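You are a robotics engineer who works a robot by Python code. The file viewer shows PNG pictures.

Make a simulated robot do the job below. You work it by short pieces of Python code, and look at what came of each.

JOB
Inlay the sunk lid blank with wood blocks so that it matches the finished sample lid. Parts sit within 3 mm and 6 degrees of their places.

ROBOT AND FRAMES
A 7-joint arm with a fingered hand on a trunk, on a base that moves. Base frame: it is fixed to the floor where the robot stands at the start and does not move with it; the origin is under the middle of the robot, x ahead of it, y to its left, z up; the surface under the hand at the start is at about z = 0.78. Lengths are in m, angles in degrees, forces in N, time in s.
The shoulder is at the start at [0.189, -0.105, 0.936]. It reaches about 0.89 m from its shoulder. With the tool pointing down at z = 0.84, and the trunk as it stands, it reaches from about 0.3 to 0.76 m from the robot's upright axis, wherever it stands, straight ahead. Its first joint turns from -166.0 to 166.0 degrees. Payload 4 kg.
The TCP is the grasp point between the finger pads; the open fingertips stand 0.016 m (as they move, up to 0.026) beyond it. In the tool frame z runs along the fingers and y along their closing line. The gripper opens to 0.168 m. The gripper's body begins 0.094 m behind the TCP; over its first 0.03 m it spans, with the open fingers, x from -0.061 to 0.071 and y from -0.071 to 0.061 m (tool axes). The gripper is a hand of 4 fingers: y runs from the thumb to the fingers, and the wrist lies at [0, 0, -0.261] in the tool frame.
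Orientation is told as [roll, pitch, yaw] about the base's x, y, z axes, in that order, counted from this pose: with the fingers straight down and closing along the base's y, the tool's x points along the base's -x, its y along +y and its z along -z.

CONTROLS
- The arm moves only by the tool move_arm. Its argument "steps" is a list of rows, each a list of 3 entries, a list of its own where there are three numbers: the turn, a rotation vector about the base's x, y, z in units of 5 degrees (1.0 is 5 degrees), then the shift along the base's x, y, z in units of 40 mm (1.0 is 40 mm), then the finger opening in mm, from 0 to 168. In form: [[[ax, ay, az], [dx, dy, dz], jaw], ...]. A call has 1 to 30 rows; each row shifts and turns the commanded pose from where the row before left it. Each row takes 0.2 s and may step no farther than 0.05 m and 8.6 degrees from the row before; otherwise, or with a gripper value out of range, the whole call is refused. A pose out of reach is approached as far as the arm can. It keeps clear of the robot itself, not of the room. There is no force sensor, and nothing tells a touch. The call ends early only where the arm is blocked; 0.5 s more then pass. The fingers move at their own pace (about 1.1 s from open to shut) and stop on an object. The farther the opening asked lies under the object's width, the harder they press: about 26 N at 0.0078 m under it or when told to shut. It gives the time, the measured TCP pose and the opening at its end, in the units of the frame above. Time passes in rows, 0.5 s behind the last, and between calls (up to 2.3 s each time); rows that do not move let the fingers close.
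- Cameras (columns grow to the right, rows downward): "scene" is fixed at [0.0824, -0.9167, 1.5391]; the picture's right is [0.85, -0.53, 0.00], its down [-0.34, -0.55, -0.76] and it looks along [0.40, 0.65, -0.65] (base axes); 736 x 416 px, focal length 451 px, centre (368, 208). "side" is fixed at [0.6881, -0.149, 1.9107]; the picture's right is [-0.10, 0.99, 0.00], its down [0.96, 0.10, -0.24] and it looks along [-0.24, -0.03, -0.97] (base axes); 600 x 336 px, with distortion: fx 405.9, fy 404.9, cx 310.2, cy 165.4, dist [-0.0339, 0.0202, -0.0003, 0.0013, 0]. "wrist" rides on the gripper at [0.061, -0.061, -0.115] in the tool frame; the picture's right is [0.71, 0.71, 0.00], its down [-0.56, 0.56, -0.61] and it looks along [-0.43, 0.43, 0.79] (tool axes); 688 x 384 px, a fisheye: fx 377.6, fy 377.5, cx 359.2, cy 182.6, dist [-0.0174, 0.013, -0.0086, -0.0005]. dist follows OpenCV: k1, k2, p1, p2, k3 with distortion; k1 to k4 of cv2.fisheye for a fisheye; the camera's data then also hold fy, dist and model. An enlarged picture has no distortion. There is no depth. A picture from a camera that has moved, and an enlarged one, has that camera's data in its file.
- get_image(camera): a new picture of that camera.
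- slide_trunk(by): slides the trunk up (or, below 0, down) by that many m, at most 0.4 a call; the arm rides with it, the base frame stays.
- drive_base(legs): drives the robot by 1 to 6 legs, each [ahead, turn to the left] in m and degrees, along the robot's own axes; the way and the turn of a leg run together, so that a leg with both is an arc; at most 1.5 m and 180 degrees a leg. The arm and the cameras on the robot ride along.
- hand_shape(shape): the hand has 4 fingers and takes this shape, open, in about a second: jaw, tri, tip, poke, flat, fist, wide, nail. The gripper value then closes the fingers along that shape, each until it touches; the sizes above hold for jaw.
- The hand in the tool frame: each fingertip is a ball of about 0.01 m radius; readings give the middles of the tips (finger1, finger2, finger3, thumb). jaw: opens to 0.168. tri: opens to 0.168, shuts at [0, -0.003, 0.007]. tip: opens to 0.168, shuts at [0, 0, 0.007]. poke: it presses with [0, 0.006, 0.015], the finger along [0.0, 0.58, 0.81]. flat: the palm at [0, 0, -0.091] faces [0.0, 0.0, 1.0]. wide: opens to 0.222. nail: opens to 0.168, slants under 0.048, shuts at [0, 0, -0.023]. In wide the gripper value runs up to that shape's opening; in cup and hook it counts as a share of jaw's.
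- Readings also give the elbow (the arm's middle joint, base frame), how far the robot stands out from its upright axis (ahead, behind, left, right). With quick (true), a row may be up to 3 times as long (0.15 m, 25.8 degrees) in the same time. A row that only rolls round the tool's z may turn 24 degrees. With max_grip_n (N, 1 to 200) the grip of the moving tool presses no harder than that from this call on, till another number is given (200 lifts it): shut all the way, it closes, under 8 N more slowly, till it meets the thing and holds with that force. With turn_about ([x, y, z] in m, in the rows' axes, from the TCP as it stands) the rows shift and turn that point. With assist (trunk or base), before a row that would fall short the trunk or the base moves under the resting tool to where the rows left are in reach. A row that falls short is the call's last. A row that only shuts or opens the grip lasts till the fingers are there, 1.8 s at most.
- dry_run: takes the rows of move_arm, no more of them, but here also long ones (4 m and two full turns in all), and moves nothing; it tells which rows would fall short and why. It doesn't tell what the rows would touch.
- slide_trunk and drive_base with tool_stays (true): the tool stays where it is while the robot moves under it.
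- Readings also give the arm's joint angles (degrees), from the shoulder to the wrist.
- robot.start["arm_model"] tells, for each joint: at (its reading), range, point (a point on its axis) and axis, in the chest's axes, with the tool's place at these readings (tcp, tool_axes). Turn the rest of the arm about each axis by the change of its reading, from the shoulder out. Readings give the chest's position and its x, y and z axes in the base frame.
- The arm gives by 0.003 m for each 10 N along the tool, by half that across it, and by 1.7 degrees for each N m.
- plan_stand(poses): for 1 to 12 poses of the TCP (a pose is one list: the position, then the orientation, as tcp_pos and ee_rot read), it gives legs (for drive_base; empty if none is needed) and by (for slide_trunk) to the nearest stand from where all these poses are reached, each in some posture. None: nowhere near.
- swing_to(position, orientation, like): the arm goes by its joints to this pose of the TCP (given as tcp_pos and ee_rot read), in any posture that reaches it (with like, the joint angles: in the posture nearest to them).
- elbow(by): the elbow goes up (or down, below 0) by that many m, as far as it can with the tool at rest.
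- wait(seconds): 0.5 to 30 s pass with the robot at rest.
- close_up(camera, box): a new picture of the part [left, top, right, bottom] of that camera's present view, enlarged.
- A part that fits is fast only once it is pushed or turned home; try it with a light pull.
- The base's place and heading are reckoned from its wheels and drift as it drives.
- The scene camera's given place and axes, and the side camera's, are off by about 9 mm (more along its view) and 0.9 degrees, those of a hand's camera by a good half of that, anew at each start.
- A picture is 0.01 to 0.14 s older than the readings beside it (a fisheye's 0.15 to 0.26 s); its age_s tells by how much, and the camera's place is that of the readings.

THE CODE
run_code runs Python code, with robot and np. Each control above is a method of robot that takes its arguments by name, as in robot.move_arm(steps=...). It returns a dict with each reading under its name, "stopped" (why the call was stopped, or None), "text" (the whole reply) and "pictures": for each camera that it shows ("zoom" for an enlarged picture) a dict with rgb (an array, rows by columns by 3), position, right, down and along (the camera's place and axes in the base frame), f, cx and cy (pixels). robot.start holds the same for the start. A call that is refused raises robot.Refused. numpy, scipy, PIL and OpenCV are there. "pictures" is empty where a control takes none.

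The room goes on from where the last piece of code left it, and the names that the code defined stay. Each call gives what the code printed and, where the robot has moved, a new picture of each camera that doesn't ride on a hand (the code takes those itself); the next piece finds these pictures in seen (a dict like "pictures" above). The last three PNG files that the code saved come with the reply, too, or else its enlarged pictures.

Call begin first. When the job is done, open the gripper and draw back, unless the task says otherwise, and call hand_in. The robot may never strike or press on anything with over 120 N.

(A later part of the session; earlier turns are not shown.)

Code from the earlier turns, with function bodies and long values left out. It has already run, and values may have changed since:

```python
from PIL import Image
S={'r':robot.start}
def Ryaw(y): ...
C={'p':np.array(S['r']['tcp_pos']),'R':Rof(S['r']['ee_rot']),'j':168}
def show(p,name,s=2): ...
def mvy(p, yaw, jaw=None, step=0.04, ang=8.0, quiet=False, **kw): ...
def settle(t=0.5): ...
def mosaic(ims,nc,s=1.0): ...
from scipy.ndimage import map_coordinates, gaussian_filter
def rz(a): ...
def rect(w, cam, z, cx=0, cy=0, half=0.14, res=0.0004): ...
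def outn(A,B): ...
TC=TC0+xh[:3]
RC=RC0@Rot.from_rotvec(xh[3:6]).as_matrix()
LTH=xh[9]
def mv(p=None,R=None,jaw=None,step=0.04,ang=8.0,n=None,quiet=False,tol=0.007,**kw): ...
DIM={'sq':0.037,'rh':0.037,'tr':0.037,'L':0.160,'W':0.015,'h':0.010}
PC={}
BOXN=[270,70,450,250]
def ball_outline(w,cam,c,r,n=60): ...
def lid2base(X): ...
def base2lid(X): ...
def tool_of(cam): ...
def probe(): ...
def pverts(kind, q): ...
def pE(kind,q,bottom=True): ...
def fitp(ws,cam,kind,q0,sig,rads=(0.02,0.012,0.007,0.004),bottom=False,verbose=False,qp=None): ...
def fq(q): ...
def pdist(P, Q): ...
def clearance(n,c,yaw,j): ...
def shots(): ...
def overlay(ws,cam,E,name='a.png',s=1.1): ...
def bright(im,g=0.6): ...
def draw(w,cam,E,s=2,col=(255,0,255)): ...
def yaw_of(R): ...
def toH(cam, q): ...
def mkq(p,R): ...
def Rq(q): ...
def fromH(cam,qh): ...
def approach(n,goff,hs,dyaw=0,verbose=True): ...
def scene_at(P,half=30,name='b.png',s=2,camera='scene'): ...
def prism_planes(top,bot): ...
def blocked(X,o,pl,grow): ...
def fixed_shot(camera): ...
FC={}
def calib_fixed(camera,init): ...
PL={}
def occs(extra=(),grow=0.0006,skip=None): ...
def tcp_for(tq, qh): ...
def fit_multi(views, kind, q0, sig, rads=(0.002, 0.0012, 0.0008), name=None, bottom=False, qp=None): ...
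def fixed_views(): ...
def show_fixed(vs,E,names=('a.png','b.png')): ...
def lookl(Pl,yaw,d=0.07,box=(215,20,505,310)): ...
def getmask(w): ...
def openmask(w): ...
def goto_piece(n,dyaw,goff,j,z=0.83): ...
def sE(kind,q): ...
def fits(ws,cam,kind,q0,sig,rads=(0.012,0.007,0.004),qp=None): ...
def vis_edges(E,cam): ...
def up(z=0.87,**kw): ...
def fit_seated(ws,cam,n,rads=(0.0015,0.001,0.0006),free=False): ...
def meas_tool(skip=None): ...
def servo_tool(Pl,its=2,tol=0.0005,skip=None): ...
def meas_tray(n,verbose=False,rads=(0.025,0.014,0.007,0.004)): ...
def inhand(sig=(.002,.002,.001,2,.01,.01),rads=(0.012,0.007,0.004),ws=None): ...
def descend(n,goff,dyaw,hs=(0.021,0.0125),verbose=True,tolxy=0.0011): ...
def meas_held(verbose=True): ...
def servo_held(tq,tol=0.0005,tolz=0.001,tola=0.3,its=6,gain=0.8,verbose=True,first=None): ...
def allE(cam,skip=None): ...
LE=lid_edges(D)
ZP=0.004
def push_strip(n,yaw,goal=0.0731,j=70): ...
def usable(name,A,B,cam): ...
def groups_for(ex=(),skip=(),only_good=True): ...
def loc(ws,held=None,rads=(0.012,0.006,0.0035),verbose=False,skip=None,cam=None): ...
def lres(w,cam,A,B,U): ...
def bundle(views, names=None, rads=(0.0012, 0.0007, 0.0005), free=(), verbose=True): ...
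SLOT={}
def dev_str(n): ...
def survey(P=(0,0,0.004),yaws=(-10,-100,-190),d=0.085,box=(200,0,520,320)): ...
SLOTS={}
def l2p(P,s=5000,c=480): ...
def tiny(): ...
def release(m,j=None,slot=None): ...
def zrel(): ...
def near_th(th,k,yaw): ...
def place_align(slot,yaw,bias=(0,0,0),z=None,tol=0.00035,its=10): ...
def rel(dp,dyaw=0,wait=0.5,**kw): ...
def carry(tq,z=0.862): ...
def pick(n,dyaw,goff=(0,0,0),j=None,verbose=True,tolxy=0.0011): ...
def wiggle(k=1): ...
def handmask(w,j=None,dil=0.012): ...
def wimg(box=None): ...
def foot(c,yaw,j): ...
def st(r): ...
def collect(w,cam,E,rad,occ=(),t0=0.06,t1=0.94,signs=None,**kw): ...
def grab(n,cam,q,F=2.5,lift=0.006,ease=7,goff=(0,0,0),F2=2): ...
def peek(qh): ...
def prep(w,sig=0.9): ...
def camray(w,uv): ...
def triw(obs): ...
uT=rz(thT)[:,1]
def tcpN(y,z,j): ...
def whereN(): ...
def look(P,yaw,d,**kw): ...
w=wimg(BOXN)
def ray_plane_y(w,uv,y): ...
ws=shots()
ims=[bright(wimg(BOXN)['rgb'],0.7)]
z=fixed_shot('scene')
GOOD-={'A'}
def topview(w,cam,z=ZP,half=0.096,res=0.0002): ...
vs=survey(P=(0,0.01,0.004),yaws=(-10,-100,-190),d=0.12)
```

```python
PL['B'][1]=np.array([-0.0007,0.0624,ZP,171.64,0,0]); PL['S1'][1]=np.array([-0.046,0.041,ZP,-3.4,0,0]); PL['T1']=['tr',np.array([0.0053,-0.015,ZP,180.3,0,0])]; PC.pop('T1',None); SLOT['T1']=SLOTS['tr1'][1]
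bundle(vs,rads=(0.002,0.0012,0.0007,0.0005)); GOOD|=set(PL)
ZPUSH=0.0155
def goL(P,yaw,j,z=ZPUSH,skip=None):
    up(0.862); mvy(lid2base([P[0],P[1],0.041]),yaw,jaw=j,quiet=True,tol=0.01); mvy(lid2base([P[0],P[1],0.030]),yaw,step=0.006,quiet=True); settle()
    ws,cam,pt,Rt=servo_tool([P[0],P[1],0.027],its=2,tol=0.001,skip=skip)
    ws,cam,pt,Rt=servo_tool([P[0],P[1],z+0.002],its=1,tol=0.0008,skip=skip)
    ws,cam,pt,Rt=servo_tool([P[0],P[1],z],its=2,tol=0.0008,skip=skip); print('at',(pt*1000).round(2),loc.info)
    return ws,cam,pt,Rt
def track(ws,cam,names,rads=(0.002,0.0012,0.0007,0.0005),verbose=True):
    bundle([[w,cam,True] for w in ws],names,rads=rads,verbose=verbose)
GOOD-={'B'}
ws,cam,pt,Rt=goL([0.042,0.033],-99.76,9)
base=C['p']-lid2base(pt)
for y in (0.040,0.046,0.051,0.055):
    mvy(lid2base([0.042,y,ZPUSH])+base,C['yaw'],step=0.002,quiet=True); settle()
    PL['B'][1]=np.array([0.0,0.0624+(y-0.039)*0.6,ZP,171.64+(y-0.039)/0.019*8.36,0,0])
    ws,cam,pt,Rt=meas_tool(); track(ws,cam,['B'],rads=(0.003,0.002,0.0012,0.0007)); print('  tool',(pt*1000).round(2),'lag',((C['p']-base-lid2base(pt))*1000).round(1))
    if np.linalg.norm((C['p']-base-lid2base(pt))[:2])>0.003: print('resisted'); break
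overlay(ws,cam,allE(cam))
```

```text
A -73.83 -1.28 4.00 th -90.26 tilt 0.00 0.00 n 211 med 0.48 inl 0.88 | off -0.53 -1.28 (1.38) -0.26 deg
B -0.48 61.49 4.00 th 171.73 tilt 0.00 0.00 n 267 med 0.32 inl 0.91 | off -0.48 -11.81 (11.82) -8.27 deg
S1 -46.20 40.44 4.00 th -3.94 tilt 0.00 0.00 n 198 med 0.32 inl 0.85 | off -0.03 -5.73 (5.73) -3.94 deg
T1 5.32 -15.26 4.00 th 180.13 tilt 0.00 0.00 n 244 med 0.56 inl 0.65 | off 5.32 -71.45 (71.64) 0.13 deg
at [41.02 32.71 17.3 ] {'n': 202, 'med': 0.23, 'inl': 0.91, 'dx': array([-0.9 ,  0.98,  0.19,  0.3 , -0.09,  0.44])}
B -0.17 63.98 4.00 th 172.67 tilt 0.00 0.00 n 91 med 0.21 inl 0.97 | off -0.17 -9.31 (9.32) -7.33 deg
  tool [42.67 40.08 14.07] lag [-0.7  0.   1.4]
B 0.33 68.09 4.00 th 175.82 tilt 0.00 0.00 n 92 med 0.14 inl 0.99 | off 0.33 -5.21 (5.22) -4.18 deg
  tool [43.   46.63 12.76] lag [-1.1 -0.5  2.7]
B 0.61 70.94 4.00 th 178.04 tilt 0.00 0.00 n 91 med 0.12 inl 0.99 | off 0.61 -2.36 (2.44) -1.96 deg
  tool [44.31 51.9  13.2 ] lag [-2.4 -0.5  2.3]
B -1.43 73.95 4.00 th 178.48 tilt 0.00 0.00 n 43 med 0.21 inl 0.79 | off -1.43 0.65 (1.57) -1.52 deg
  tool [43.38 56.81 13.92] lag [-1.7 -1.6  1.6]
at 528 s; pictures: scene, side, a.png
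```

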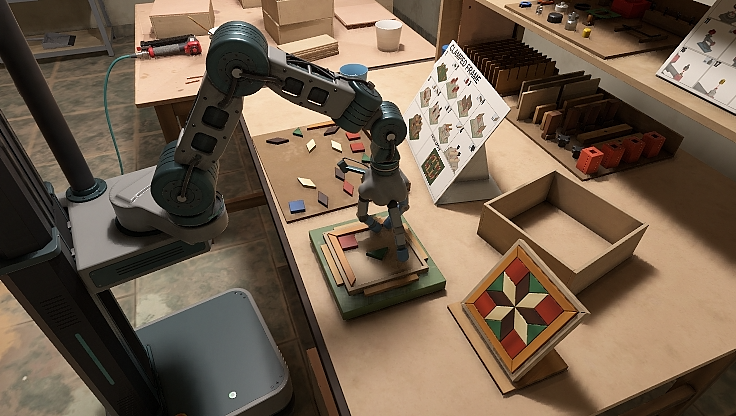

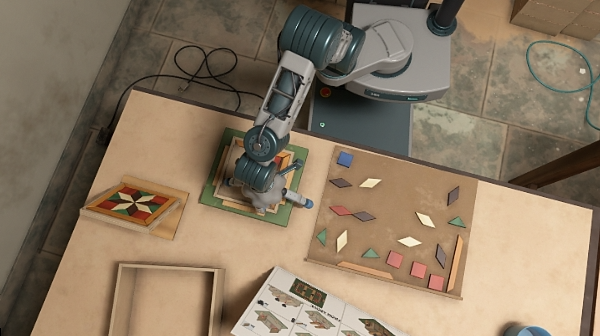

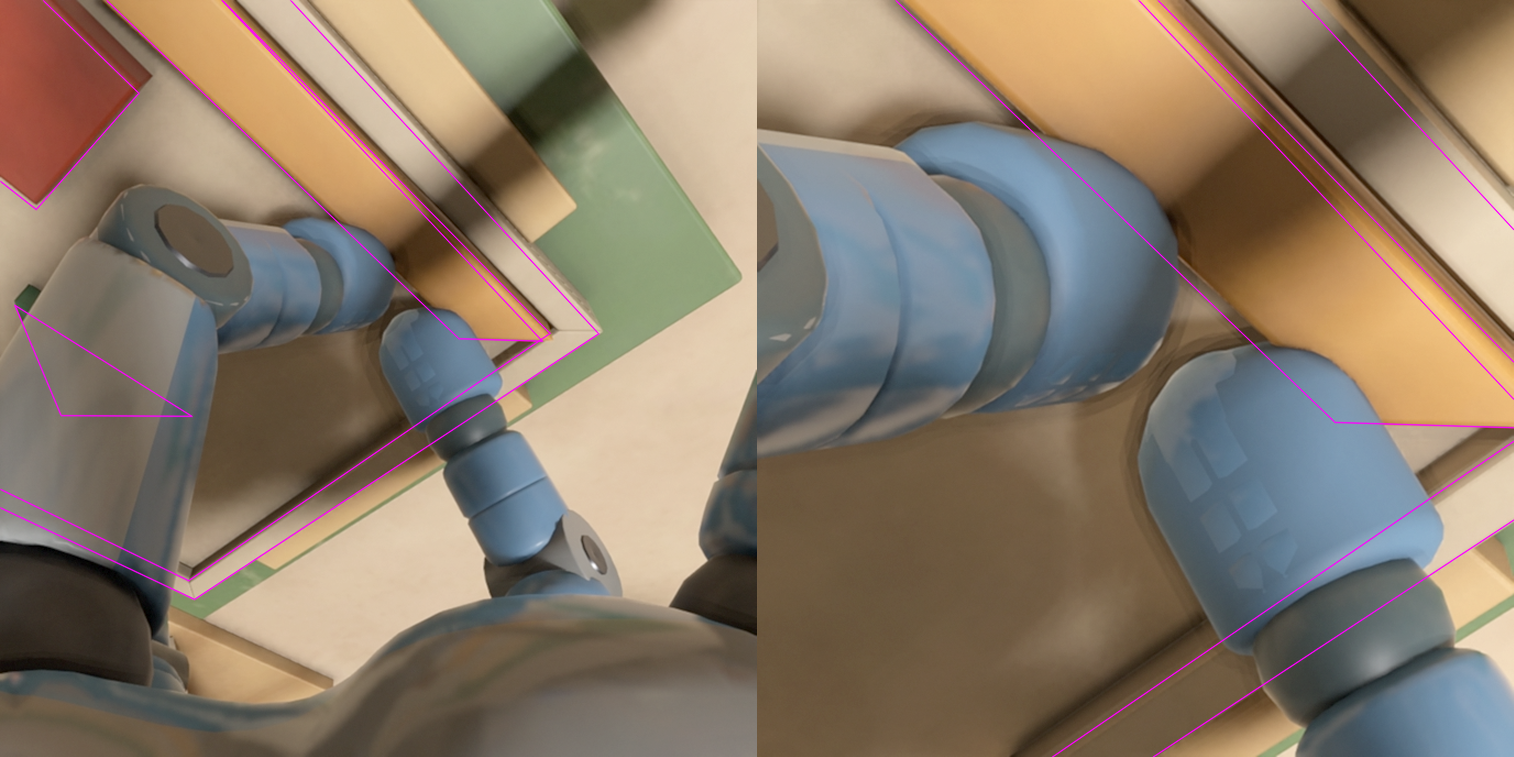

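```python
rel(rz(LTH)@np.array([0,-0.004,0.003])); up()
PL['B'][1]=np.array([0.0006,0.0732,ZP,179.6,0,0])
vs=survey(P=(-0.01,0.015,0.004),yaws=(-10,-100,-190,-265),d=0.09)
PREP={'mode':'mix'}
def prep(w,sig=0.9):
    key=(PREP['mode'],sig)
    if 'g' not in w or w.get('gs')!=key:
        im=np.stack([gaussian_filter(w['rgb'][...,c].astype(np.float32),sig) for c in range(3)],-1)
        s=np.sqrt(im+4)*16; L=s.mean(2)
        if PREP['mode']=='mix': g=L[...,None]*0.55+(s-L[...,None])/(L[...,None]+10)*330
        elif PREP['mode']=='sqrt': g=s
        elif PREP['mode']=='lin': Lm=im.mean(2,keepdims=True); g=(Lm*0.7+(im-Lm)*2.0)*1.3
        w['g']=g.astype(np.float32); w['gs']=key
    return w['g']
def edge_bias(vs):
    out={}
    for w,cam,_ in vs:
        mpp=np.linalg.norm(cam[0])/w['f']
        for n,E,o in groups_for(only_good=False):
            for i,t,uv,nr,mg in collect(w,cam,E,max(2,0.0007/mpp),occ=o,mask=getmask(w),minmag=2.0):
                A,B=E[i][1:]; nn=outn(A,B); d=np.c_[(uv[:,0]-w['cx'])/w['f'],(uv[:,1]-w['cy'])/w['f'],np.ones(len(uv))]@cam[1].T
                X=cam[0]+d*((A[2]-cam[0][2])/d[:,2])[:,None]; out.setdefault((n or 'lid')+'_'+E[i][0],[]).append(round(float(np.median((X-A)@nn))*1000,2))
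    for k,v in out.items(): print('  ',k,round(float(np.median(v)),2),v)
for mode in ('sqrt','lin','mix'):
    PREP['mode']=mode; print(mode); bundle(vs,rads=(0.0015,0.0008,0.0005)); edge_bias(vs)
tiny()
```

```text
sqrt
A -73.97 -0.52 4.00 th -89.96 tilt 0.00 0.00 n 301 med 0.18 inl 0.89 | off -0.67 -0.52 (0.85) 0.04 deg
B 0.60 73.40 4.00 th 179.62 tilt 0.00 0.00 n 335 med 0.20 inl 0.97 | off 0.60 0.10 (0.61) -0.38 deg
S1 -46.03 40.71 4.00 th -3.91 tilt 0.00 0.00 n 345 med 0.21 inl 0.96 | off 0.14 -5.46 (5.46) -3.91 deg
T1 5.58 -15.37 4.00 th 180.13 tilt 0.00 0.00 n 325 med 0.22 inl 0.89 | off 5.58 -71.55 (71.77) 0.13 deg
   lid_out 0.0 [0.71, -0.05, -0.06, -0.13, 0.02, 0.54, 0.04, -0.27, 0.66, 0.0, -0.01]
   lid_floor -0.19 [-0.03, -0.33, -0.05, -0.55]
   lid_board 0.07 [-0.11, 0.11, 0.35, -0.04, 0.07, 0.53, 0.07, -0.06, -0.09, 0.19, 0.22, -0.18, 0.04]
   lid_cleat -0.07 [-0.11, -0.06, 0.0, -0.08]
   lid_cend 0.08 [-0.02, -0.51, -0.08, 0.05, 0.09, 0.22, 0.14, 0.19, 0.08, 0.14, -0.16, 0.1, -0.48]
   A_sil 0.03 [0.1, -0.04, 0.08, 0.7, -0.09, 0.04, 0.01, -0.0]
   B_sil 0.03 [-0.08, 0.22, 0.0, 0.14, 0.2, 0.03, 0.03, -0.13, 0.02]
   B_sbot 0.04 [0.04, 0.05, -0.07]
   S1_sil 0.01 [-0.03, -0.05, 0.0, 0.06, 0.1, -0.22, 0.25, 0.02]
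   S1_sbot 0.0 [-0.73, 0.03, -0.02, 0.02, -0.02, 0.07, 0.11, -0.15]
   T1_sil -0.07 [0.07, -0.07, -0.23, -0.06, -0.07, -0.46, -0.01, -0.02]
   T1_sbot -0.1 [-0.09, -0.1, -0.02, -0.12]
   lid_in 0.09 [0.09, 0.2, 0.03]
   A_sbot -0.03 [-0.05, -0.0, 0.09, -0.05]
lin
A -73.80 -0.46 4.00 th -89.83 tilt 0.00 0.00 n 297 med 0.18 inl 0.94 | off -0.50 -0.46 (0.68) 0.17 deg
B 0.60 73.43 4.00 th 179.58 tilt 0.00 0.00 n 335 med 0.18 inl 0.98 | off 0.60 0.13 (0.61) -0.42 deg
S1 -45.98 40.77 4.00 th -3.85 tilt 0.00 0.00 n 338 med 0.16 inl 0.97 | off 0.19 -5.40 (5.40) -3.85 deg
T1 5.61 -15.35 4.00 th 180.08 tilt 0.00 0.00 n 328 med 0.26 inl 0.93 | off 5.61 -71.53 (71.75) 0.08 deg
   lid_out 0.17 [0.66, -0.1, 0.1, 0.02, 0.23, 0.47, 0.1, 0.59, 0.39, -0.06]
   lid_floor -0.34 [-0.2, -0.49, -0.15, -0.65]
   lid_board -0.01 [-0.13, 0.08, 0.08, -0.01, 0.08, 0.43, -0.06, -0.05, -0.06, 0.13, 0.31, -0.1, -0.26]
   lid_cleat -0.1 [-0.12, -0.2, 0.14, -0.09]
   lid_cend 0.05 [0.05, -0.43, -0.25, 0.13, -0.03, 0.29, 0.11, 0.26, -0.17, 0.15, -0.22, 0.17, -0.53]
   A_sil 0.05 [0.36, -0.04, 0.01, 0.19, 0.04, -0.14, 0.07, 0.06]
   B_sil 0.03 [0.03, 0.17, 0.01, 0.16, 0.21, 0.04, 0.02, -0.08, -0.02]
   B_sbot -0.06 [-0.06, -0.05, -0.1]
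   S1_sil -0.01 [-0.07, -0.0, -0.01, -0.03, 0.06, -0.12, 0.08, 0.04]
   S1_sbot 0.06 [0.47, -0.06, -0.02, 0.21, -0.06, 0.27, 0.11, -0.0]
   T1_sil -0.13 [0.07, -0.14, -0.13, -0.16, -0.13, -0.3, 0.01, -0.11]
   T1_sbot -0.05 [-0.14, -0.01, 0.03, -0.09]
   lid_in 0.05 [-0.59, 0.15, 0.05]
   A_sbot 0.01 [-0.07, -0.32, 0.12, 0.1]
mix
A -73.87 -0.56 4.00 th -90.13 tilt 0.00 0.00 n 305 med 0.30 inl 0.82 | off -0.58 -0.56 (0.81) -0.13 deg
B 0.28 73.22 4.00 th 179.24 tilt 0.00 0.00 n 354 med 0.53 inl 0.64 | off 0.28 -0.08 (0.29) -0.76 deg
S1 -46.14 40.79 4.00 th -3.92 tilt 0.00 0.00 n 345 med 0.27 inl 0.87 | off 0.03 -5.39 (5.39) -3.92 deg
T1 5.73 -15.38 4.00 th 179.96 tilt 0.00 0.00 n 328 med 0.54 inl 0.72 | off 5.73 -71.57 (71.79) -0.04 deg
   lid_out 0.12 [0.68, -0.03, 0.02, -0.1, 0.14, 0.47, 0.09, 0.64, 0.18, -0.03]
   lid_floor -0.29 [-0.04, -0.53, 0.02, -0.62]
   lid_board -0.02 [-0.23, 0.25, 0.03, -0.02, 0.28, 0.23, -0.12, -0.07, -0.13, -0.02, 0.1, -0.2, -0.23]
   lid_cleat -0.01 [-0.04, -0.09, 0.13, 0.03, -0.01]
   lid_cend 0.11 [0.11, -0.42, -0.09, 0.09, 0.14, 0.24, 0.02, 0.34, 0.52, 0.23, -0.08, 0.18, -0.39]
   A_sil 0.01 [0.21, 0.04, 0.08, 0.63, -0.02, -0.02, -0.02, -0.24]
   B_sil 0.02 [-0.21, 0.3, 0.04, -0.2, 0.02, -0.06, 0.2, -0.15, 0.05]
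   B_sbot 0.22 [0.74, -0.01, -0.12, 0.22, 0.53]
   S1_sil 0.04 [-0.05, 0.04, -0.26, 0.03, 0.04, -0.43, 0.15, 0.1]
   S1_sbot 0.0 [0.14, 0.03, -0.05, -0.01, -0.06, 0.01, 0.23, -0.27]
   T1_sil -0.22 [-0.28, -0.16, -0.16, -0.54, -0.34, -0.71, -0.16, -0.14]
   T1_sbot -0.12 [-0.23, -0.12, -0.06, -0.12]
   lid_in -0.03 [-0.03, -0.12, 0.02]
   A_sbot -0.17 [-0.4, -0.27, -0.07, 0.17]
at 544 s; pictures: scene, side, a.png
```

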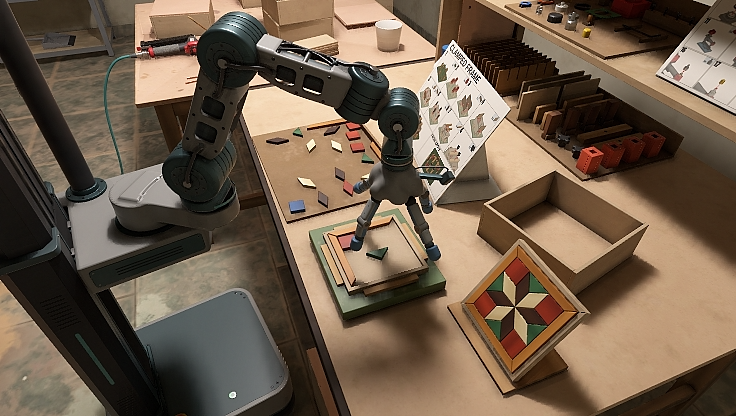

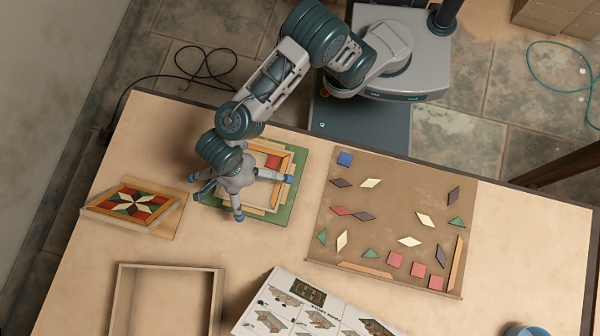

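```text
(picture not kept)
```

```python
PREP['mode']='sqrt'; DIM.update(tr=0.03654,rh=0.03684,L=0.1602,W=0.01515)
bundle(vs,rads=(0.001,0.0006,0.0005))
def tips_lid(pt,Rt):
    f=np.array(S['r']['fingertips']); j=(f[1,1]-f[3,1])/2
    return np.array([pt+Rt@np.array([0,s*j,0.007]) for s in (1,-1)])
def gap_along(n,tips,u,r=0.008):
    Q=pverts(*PL[n])[0][:,:2]; s=np.arange(-0.008,0.03,0.0001); best=0.03
    for t in tips:
        d=pdist(t[:2]+s[:,None]*u[:2],Q)-r
        if (d<0).any(): best=min(best,s[np.argmax(d<0)])
    return best
def push(n,u,goal,m,z=ZPUSH,also=(),r=0.008,maxstep=0.003,tol=0.0003,its=16,keep=None,verbose=True):
    """push piece n along u (lid frame) until its centre's coordinate along u reaches goal"""
    u=np.r_[np.array(u[:2],float),0]; u/=np.linalg.norm(u); ws,cam,pt,Rt=m; v=np.array([-u[1],u[0],0]); line=pt@v if keep is None else keep
    was=set(GOOD); GOOD.difference_update({n,*also}); stuck=0; base=C['p']-lid2base(pt)
    for i in range(its):
        rem=goal-PL[n][1][:3]@u
        if rem<tol: break
        g=gap_along(n,tips_lid(pt,Rt),u,r)
        if g>0.02: print('no contact ahead'); break
        d=min(max(g-0.0015,0)+min(0.6*rem+0.0002,maxstep) if g>0.002 else max(min(0.6*rem+max(g,0)*0.7,maxstep),0.0004),0.008)
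        old=PL[n][1].copy(); p0=pt.copy()
        rel(rz(LTH)@(u*d+v*0.5*(line-pt@v)+[0,0,0.5*(z-pt[2])]),step=0.002)
        ws,cam,pt,Rt=meas_tool()
        PL[n][1][:3]+=u*np.clip((pt-p0)@u-max(g,0),0,None)
        track(ws,cam,[n,*also],verbose=False); mvd=(PL[n][1]-old)[:3]@u; lag=(rz(LTH).T@(C['p']-base-lid2base(pt)))@u
        g2=gap_along(n,tips_lid(pt,Rt),u,r)
        if verbose: print(' tool',(pt*1000).round(1),'gap %.1f lag %.1f'%(g2*1e3,lag*1e3),'->',fq(PL[n][1])[:34],dev_str(n))
        stuck=stuck+1 if (g2<0.0005 and mvd<0.0001) else 0
        if stuck>=2 or lag>0.0035 or g2<-0.003: print(' piece does not follow; stop'); break
    GOOD.update(was); return ws,cam,pt,Rt
def backoff(u,d=0.003):
    u=np.r_[np.array(u[:2],float),0]; u/=np.linalg.norm(u); rel(rz(LTH)@(-u*d+[0,0,0.001]),step=0.002,wait=0); rel([0,0,0.012],step=0.004,wait=0); up()
# finger2 leads (back of the tip); the thumb trails in free floor
m=goL([-0.045,0.0221-0.0155-0.0138],-9.76,9)
m=push('S1',(0,1),0.0468,m,r=0.010)
overlay(m[0],m[1],allE(m[1]))
```

```text
A -73.96 -0.50 4.00 th -89.97 tilt 0.00 0.00 n 300 med 0.22 inl 0.87 | off -0.66 -0.50 (0.83) 0.03 deg
B 0.63 73.36 4.00 th 179.58 tilt 0.00 0.00 n 335 med 0.20 inl 0.97 | off 0.63 0.07 (0.63) -0.42 deg
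S1 -46.01 40.72 4.00 th -3.92 tilt 0.00 0.00 n 346 med 0.21 inl 0.95 | off 0.16 -5.45 (5.45) -3.92 deg
T1 5.56 -15.39 4.00 th 180.09 tilt 0.00 0.00 n 326 med 0.12 inl 0.89 | off 5.56 -71.57 (71.78) 0.09 deg
at [-44.67  -7.65  15.43] {'n': 270, 'med': 0.33, 'inl': 0.81, 'dx': array([-0.69, -0.44,  0.75,  0.95, -0.9 , -0.65])}
 tool [-44.8  -0.2  16.1] gap -2.0 lag -0.5 -> -46.14 40.77 4.00 th -3.63 tilt 0. | off 0.04 -5.40 (5.40) -3.63 deg
 tool [-45.5   2.9  14.9] gap -1.3 lag -0.7 -> -46.10 44.53 4.00 th -3.45 tilt 0. | off 0.07 -1.64 (1.64) -3.45 deg
 tool [-44.2   3.7  14.7] gap -1.5 lag -0.1 -> -46.10 45.23 4.00 th -3.45 tilt 0. | off 0.07 -0.94 (0.95) -3.45 deg
 tool [-44.7   4.9  15.6] gap -1.8 lag -0.4 -> -46.11 46.06 4.00 th -2.03 tilt 0. | off 0.06 -0.11 (0.13) -2.03 deg
 tool [-44.8   4.9  15.6] gap -1.9 lag 0.1 -> -46.12 45.94 4.00 th -2.54 tilt 0. | off 0.05 -0.23 (0.23) -2.54 deg
 tool [-44.3   5.8  16.6] gap -2.2 lag -0.3 -> -46.13 46.55 4.00 th -1.58 tilt 0. | off 0.04 0.38 (0.38) -1.58 deg
at 563 s; pictures: scene, side, a.png
```

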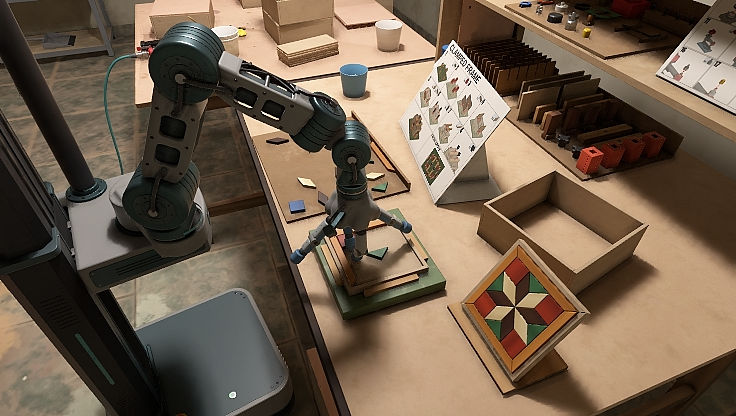

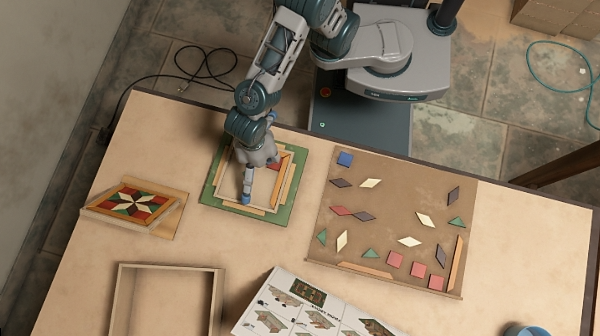

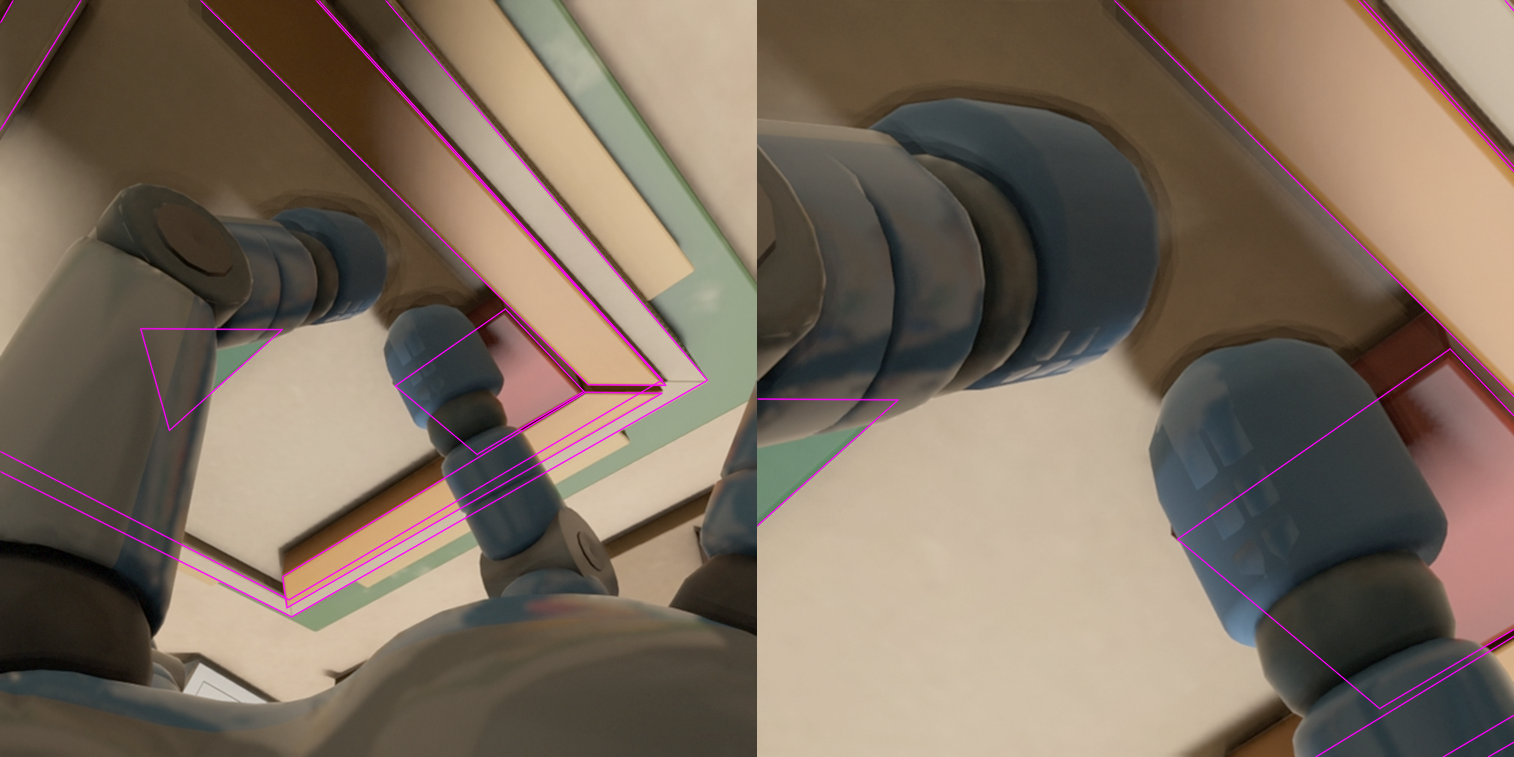

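```python
import inspect
tiny()
```

```text
at 563 s; pictures: a.png
```

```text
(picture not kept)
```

```python
print(ZPUSH)
tiny()
```

```text
0.0155
at 563 s; pictures: a.png
```

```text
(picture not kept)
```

```python
m=push('S1',(0,1),0.0470,m,its=3); backoff((0,1))
for k,v in SLOTS.items(): print(k,v[0],np.round(v[1]*[1000,1000,1],2))
for k,v in PC.items(): print(k,v[0],np.round(v[1],4))
for k,v in PL.items(): print(k,v[0],fq(v[1]))
```

```text
tool [-44.    6.3  15.9] gap -0.2 lag -0.1 -> -46.13 46.73 4.00 th -1.10 tilt 0. | off 0.04 0.56 (0.56) -1.10 deg
st0 st [73.3  0.  90. ]
sq0 sq [46.17 46.17  0.  ]
tr0 tr [56.18  0.   90.  ]
d0 rh [32.65 13.52 22.5 ]
c0 rh [13.52 32.65 67.5 ]
st1 st [   0.    73.3 -180. ]
sq1 sq [-46.17  46.17   0.  ]
tr1 tr [   0.     56.18 -180.  ]
d1 rh [-13.52  32.65 -67.5 ]
c1 rh [-32.65  13.52 -22.5 ]
st2 st [-73.3   0.  -90. ]
sq2 sq [-46.17 -46.17   0.  ]
tr2 tr [-56.18   0.   -90.  ]
d2 rh [-32.65 -13.52  22.5 ]
c2 rh [-13.52 -32.65  67.5 ]
st3 st [ -0.  -73.3   0. ]
sq3 sq [ 46.17 -46.17   0.  ]
tr3 tr [ -0.   -56.18   0.  ]
d3 rh [ 13.52 -32.65 -67.5 ]
c3 rh [ 32.65 -13.52 -22.5 ]
Cs st [ 0.6769 -0.007  81.3476]
Ds st [  0.6382   0.2332 -11.322 ]
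S2 sq [  0.642    0.0693 -17.9243]
S3 sq [  0.6639   0.1345 -13.1138]
S4 sq [ 0.6918  0.1826 -9.2956]
blue sq [  0.3742  -0.086  -15.7456]
T2 tr [ 0.6344  0.004  93.3753]
T3 tr [   0.6008   -0.1305 -179.5147]
T4 tr [ 0.5246  0.2371 79.599 ]
C1 rh [  0.4374  -0.0101 -67.33  ]
C2 rh [ 0.527   0.1489 55.7958]
C3 rh [ 0.5908  0.1069 89.9826]
C4 rh [  0.6063  -0.0765 -16.8463]
D1 rh [ 0.4449 -0.0935 82.7582]
D2 rh [ 0.5334 -0.0216 85.9928]
D3 rh [  0.4508   0.2254 -26.8159]
D4 rh [ 0.6211  0.194  14.9073]
redr rh [ 0.5234 -0.0873 78.2814]
A st -73.96 -0.50 4.00 th -89.97 tilt 0.00 0.00
B st 0.63 73.36 4.00 th 179.58 tilt 0.00 0.00
S1 sq -46.13 46.73 4.00 th -1.10 tilt 0.00 0.00
T1 tr 5.56 -15.39 4.00 th 180.09 tilt 0.00 0.00
at 567 s; pictures: scene, side, 1146_zoom.png, 1147_zoom.png
```

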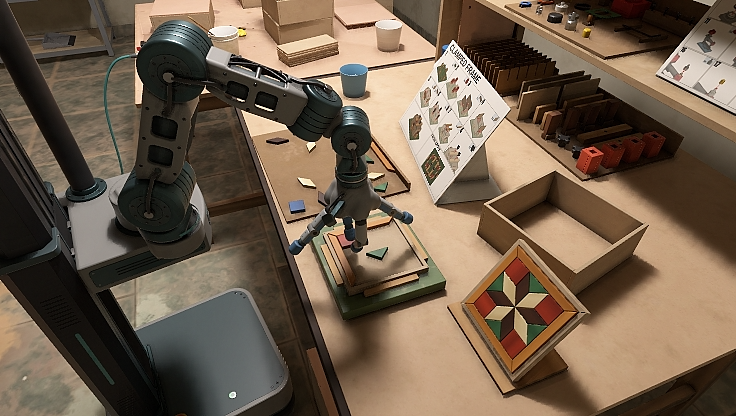

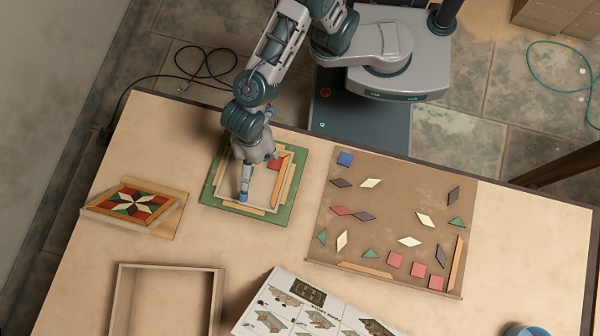

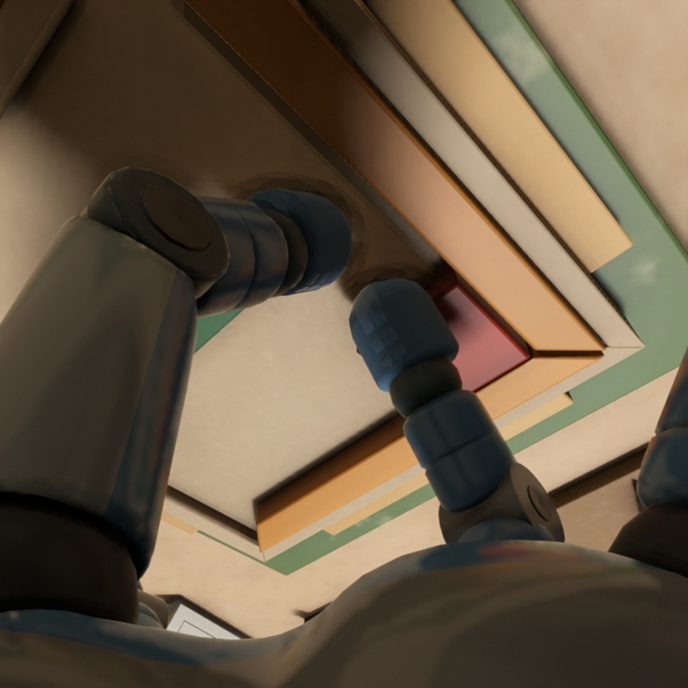

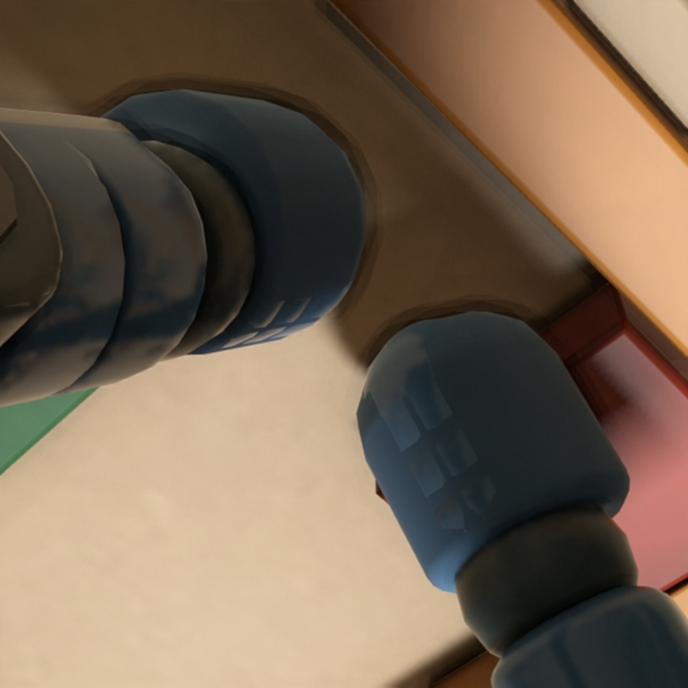

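```python
GOOD.add('S1'); SLOT['T1']=SLOTS['tr1'][1]
m=goL([0.00556,-0.037],LTH-90,10,skip='T1')
ws,cam,pt,Rt=m; track(ws,cam,['T1'])
overlay(ws,cam,pE('tr',PL['T1'][1],False))
print(gap_along('T1',tips_lid(pt,Rt),np.array([0,1.,0])))
```

```text
at [  6.02 -36.7   15.78] {'n': 226, 'med': 0.32, 'inl': 0.7, 'dx': array([-1.33,  0.34,  0.83,  0.77,  0.19, -1.03])}
T1 5.62 -14.77 4.00 th 180.07 tilt 0.00 0.00 n 106 med 0.07 inl 1.00 | off 5.62 -70.95 (71.17) 0.07 deg
0.007799999999999904
at 575 s; pictures: scene, side, a.png
```

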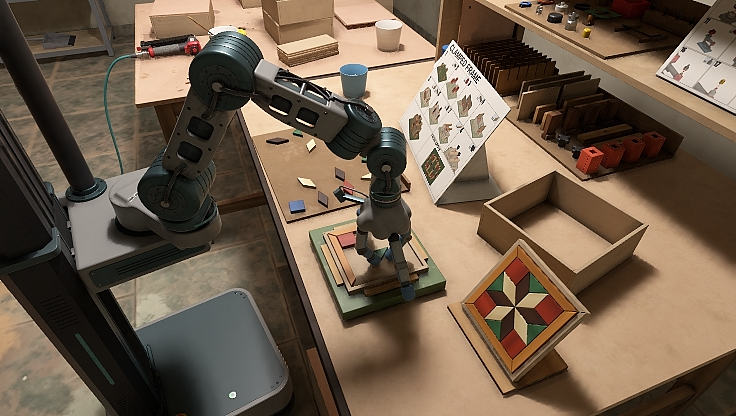

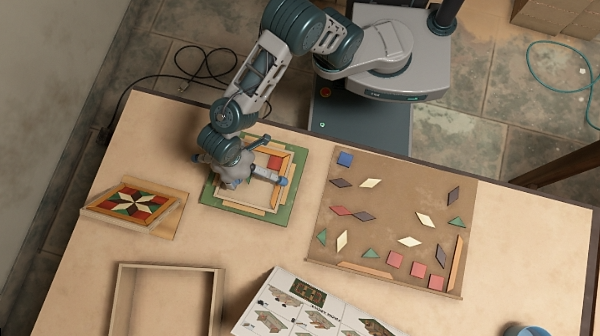

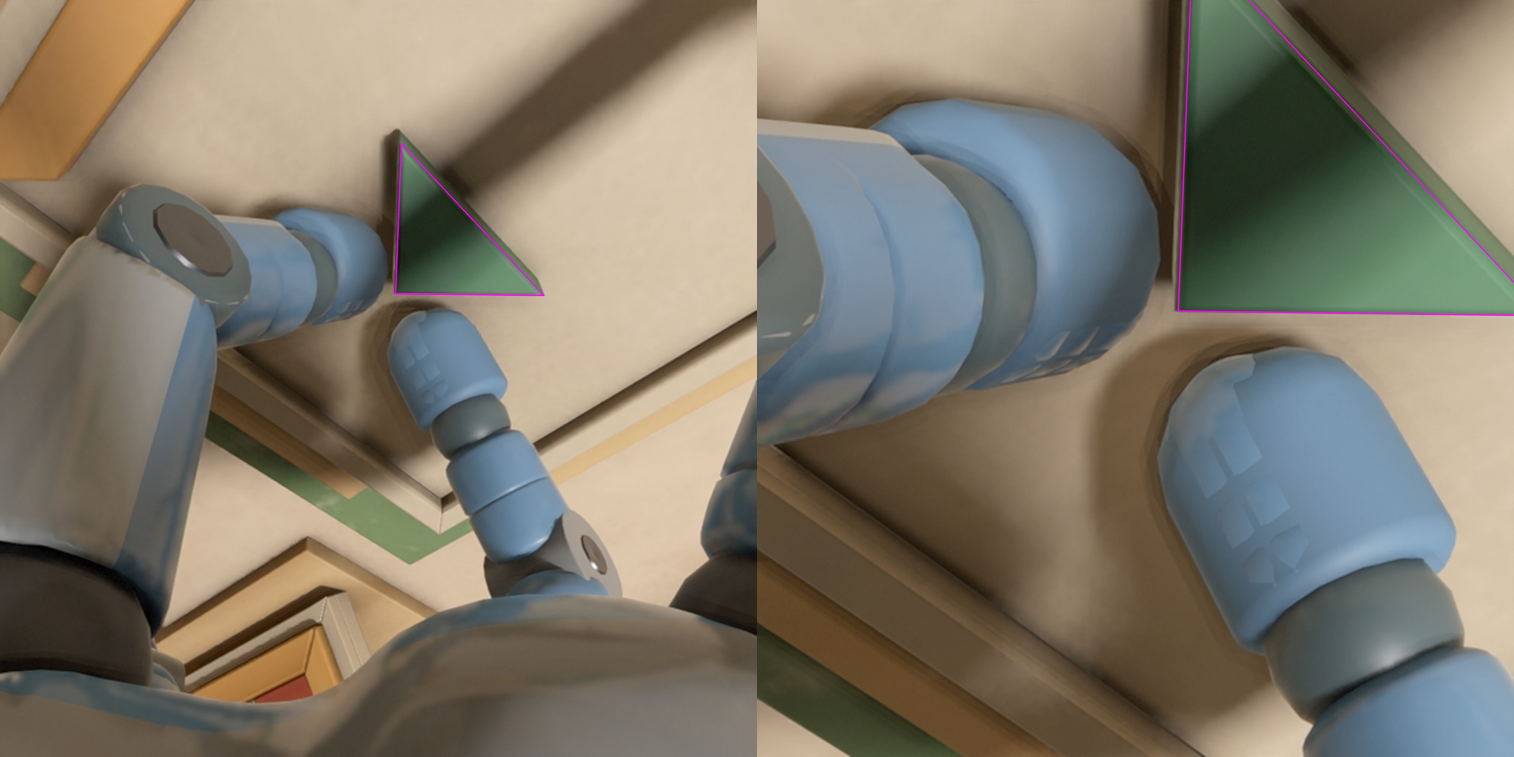

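```python
m=push('T1',(0,1),-0.010,m,maxstep=0.003,its=4)
def pushV(n,goal,m,z=ZPUSH,step=0.006,stop=0.0004,its=20,axis=None):
    was=set(GOOD); GOOD.discard(n); ws,cam,pt,Rt=m
    for i in range(its):
        e=np.r_[np.array(goal[:2])-PL[n][1][:2],0]; L=np.linalg.norm(e)
        ax=e/L if axis is None else np.r_[axis,0.]
        rem=e@ax
        if rem<stop: break
        lat=e-rem*ax; d=min(step,0.7*rem+0.0002); dl=lat*min(1,d/max(rem-0.006,d)); 
        if np.linalg.norm(dl)>0.3*d: dl*=0.3*d/np.linalg.norm(dl)
        p0=pt.copy(); old=PL[n][1].copy()
        rel(rz(LTH)@(ax*d+dl+[0,0,0.5*(z-pt[2])]),step=0.002)
        ws,cam,pt,Rt=meas_tool(); PL[n][1][:2]+=(pt-p0)[:2]; track(ws,cam,[n],verbose=False)
        print(' tool',(pt*1000).round(1),'rel',((PL[n][1][:2]-pt[:2])*1000).round(1),fq(PL[n][1])[:34],dev_str(n))
        if np.linalg.norm((PL[n][1]-old)[:2]-(pt-p0)[:2])>0.0025: print('does not follow'); break
    GOOD.update(was); return ws,cam,pt,Rt
m=pushV('T1',(0,0.050),m,axis=(0,1),stop=0.001)
overlay(m[0],m[1],pE('tr',PL['T1'][1],False))
```

```text
tool [  6.2 -29.2  16.2] gap 1.5 lag 0.5 -> 6.59 -13.16 4.00 th 179.63 tilt 0. | off 6.59 -69.34 (69.66) -0.37 deg
 tool [  5.7 -26.5  14.9] gap 0.2 lag 0.7 -> 6.46 -11.26 4.00 th 183.53 tilt 0. | off 6.46 -67.44 (67.75) 3.53 deg
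 tool [  5.1 -25.3  14.8] gap 0.4 lag 0.4 -> 5.78 -9.90 4.00 th 183.72 tilt 0.0 | off 5.78 -66.08 (66.33) 3.72 deg
 tool [  5.2 -19.1  15.9] rel [ 0.8 15.5] 5.95 -3.61 4.00 th 180.03 tilt 0.0 | off 5.95 -59.79 (60.09) 0.03 deg
 tool [  5.1 -13.4  15.1] rel [ 0.6 16.5] 5.74 3.11 4.00 th 179.95 tilt 0.00 | off 5.74 -53.07 (53.38) -0.05 deg
 tool [ 4.4 -6.9 16. ] rel [ 0.5 15.8] 4.94 8.91 4.00 th 179.99 tilt 0.00 | off 4.94 -47.27 (47.53) -0.01 deg
 tool [ 3.5 -1.9 16.1] rel [ 0.4 15.7] 3.92 13.88 4.00 th 180.35 tilt 0.0 | off 3.92 -42.30 (42.49) 0.35 deg
 tool [ 1.6  5.9 16. ] rel [ 0.5 15.7] 2.14 21.53 4.00 th 180.27 tilt 0.0 | off 2.14 -34.65 (34.72) 0.27 deg
 tool [ 0.7 10.9 14.1] rel [ 0.4 17.2] 1.15 28.07 4.00 th 180.43 tilt 0.0 | off 1.15 -28.11 (28.13) 0.43 deg
 tool [ 2.  17.4 14.2] rel [ 0.1 17.1] 2.14 34.55 4.00 th 179.36 tilt 0.0 | off 2.14 -21.64 (21.74) -0.64 deg
 tool [-0.7 22.6 15.9] rel [ 0.3 15.8] -0.41 38.45 4.00 th 180.02 tilt 0. | off -0.41 -17.74 (17.74) 0.02 deg
 tool [-0.  29.7 16.1] rel [ 0.6 16.1] 0.61 45.76 4.00 th 180.94 tilt 0.0 | off 0.61 -10.42 (10.44) 0.94 deg
 tool [-0.8 32.4 16.1] rel [ 0.8 15.9] 0.01 48.30 4.00 th 181.37 tilt 0.0 | off 0.01 -7.88 (7.88) 1.37 deg
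 tool [-0.4 34.4 15.4] rel [ 0.5 16.1] 0.07 50.48 4.00 th 181.27 tilt 0.0 | off 0.07 -5.70 (5.71) 1.27 deg
at 596 s; pictures: scene, side, a.png
```

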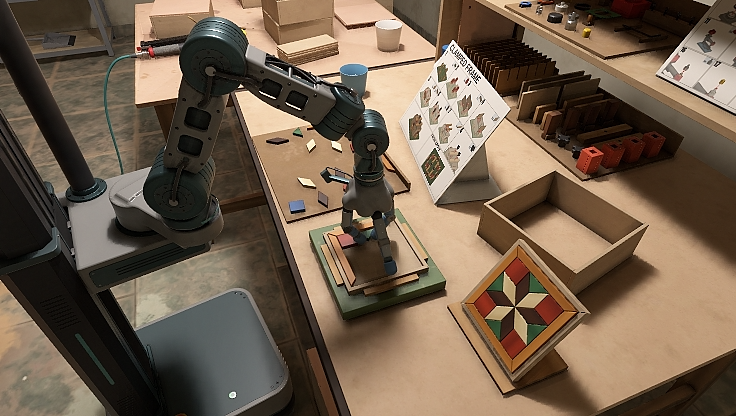

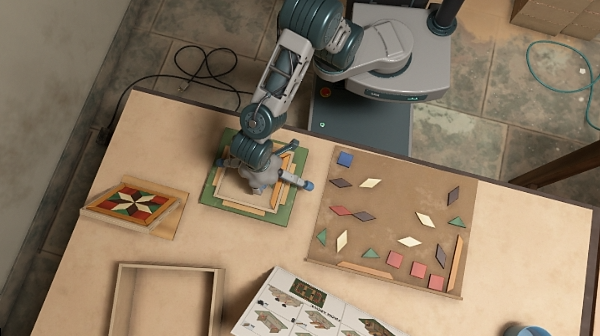

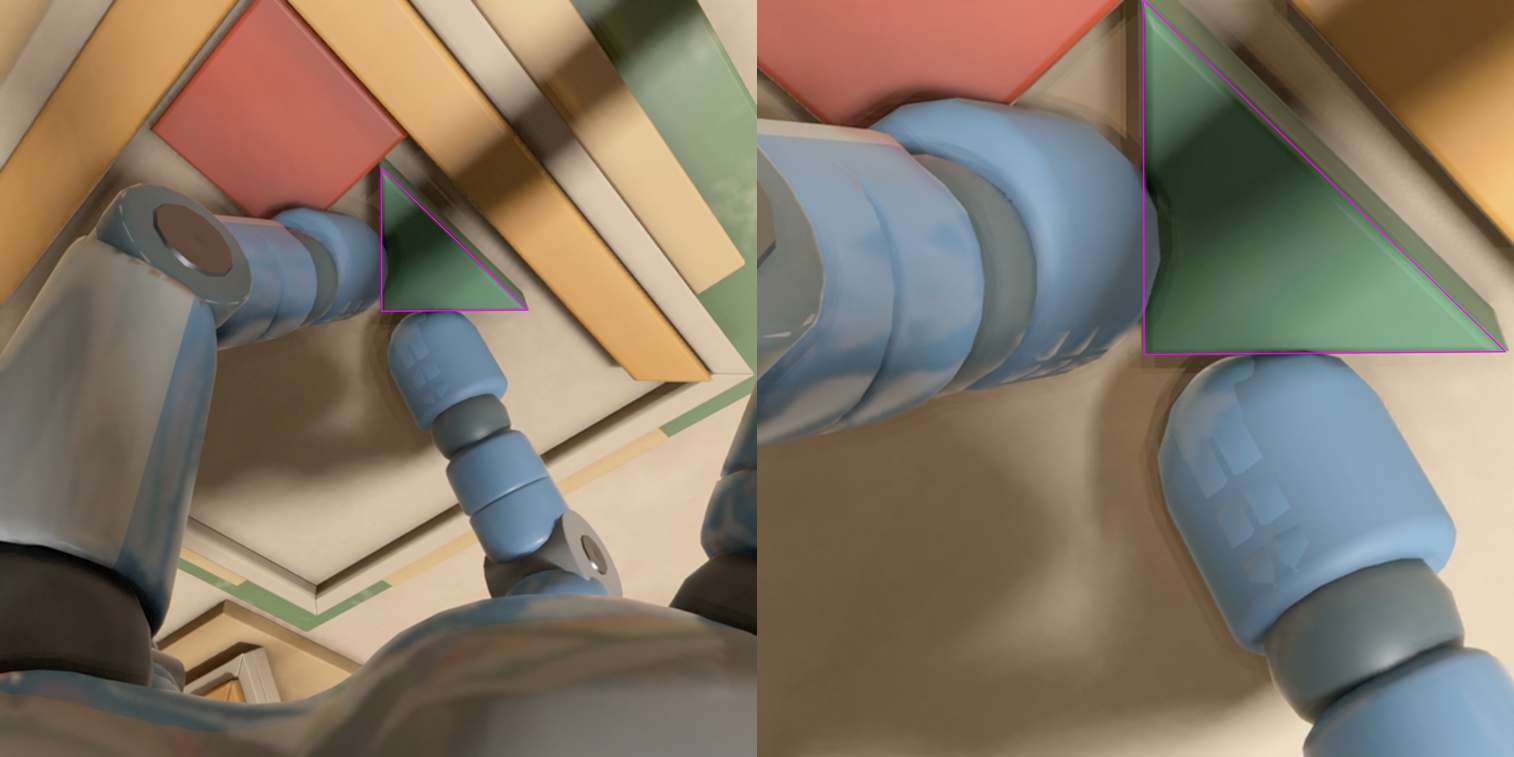

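```python
m=pushV('T1',(0,0.0570),m,axis=(0,1),step=0.002,stop=0.0003,its=7)
overlay(m[0],m[1],pE('tr',PL['T1'][1],False))
backoff((0,1)); GOOD.add('T1')
```

```text
tool [-0.8 34.8 15.6] rel [ 0.7 16.3] -0.11 51.09 4.00 th 181.10 tilt 0. | off -0.11 -5.09 (5.09) 1.10 deg
 tool [ 0.3 36.9 15.2] rel [ 0.7 16.9] 1.08 53.78 4.00 th 181.27 tilt 0.0 | off 1.08 -2.40 (2.63) 1.27 deg
 tool [-0.6 40.8 14.8] rel [ 0.9 16.8] 0.23 57.58 4.00 th 180.03 tilt 0.0 | off 0.23 1.40 (1.42) 0.03 deg
at 602 s; pictures: scene, side, a.png
```

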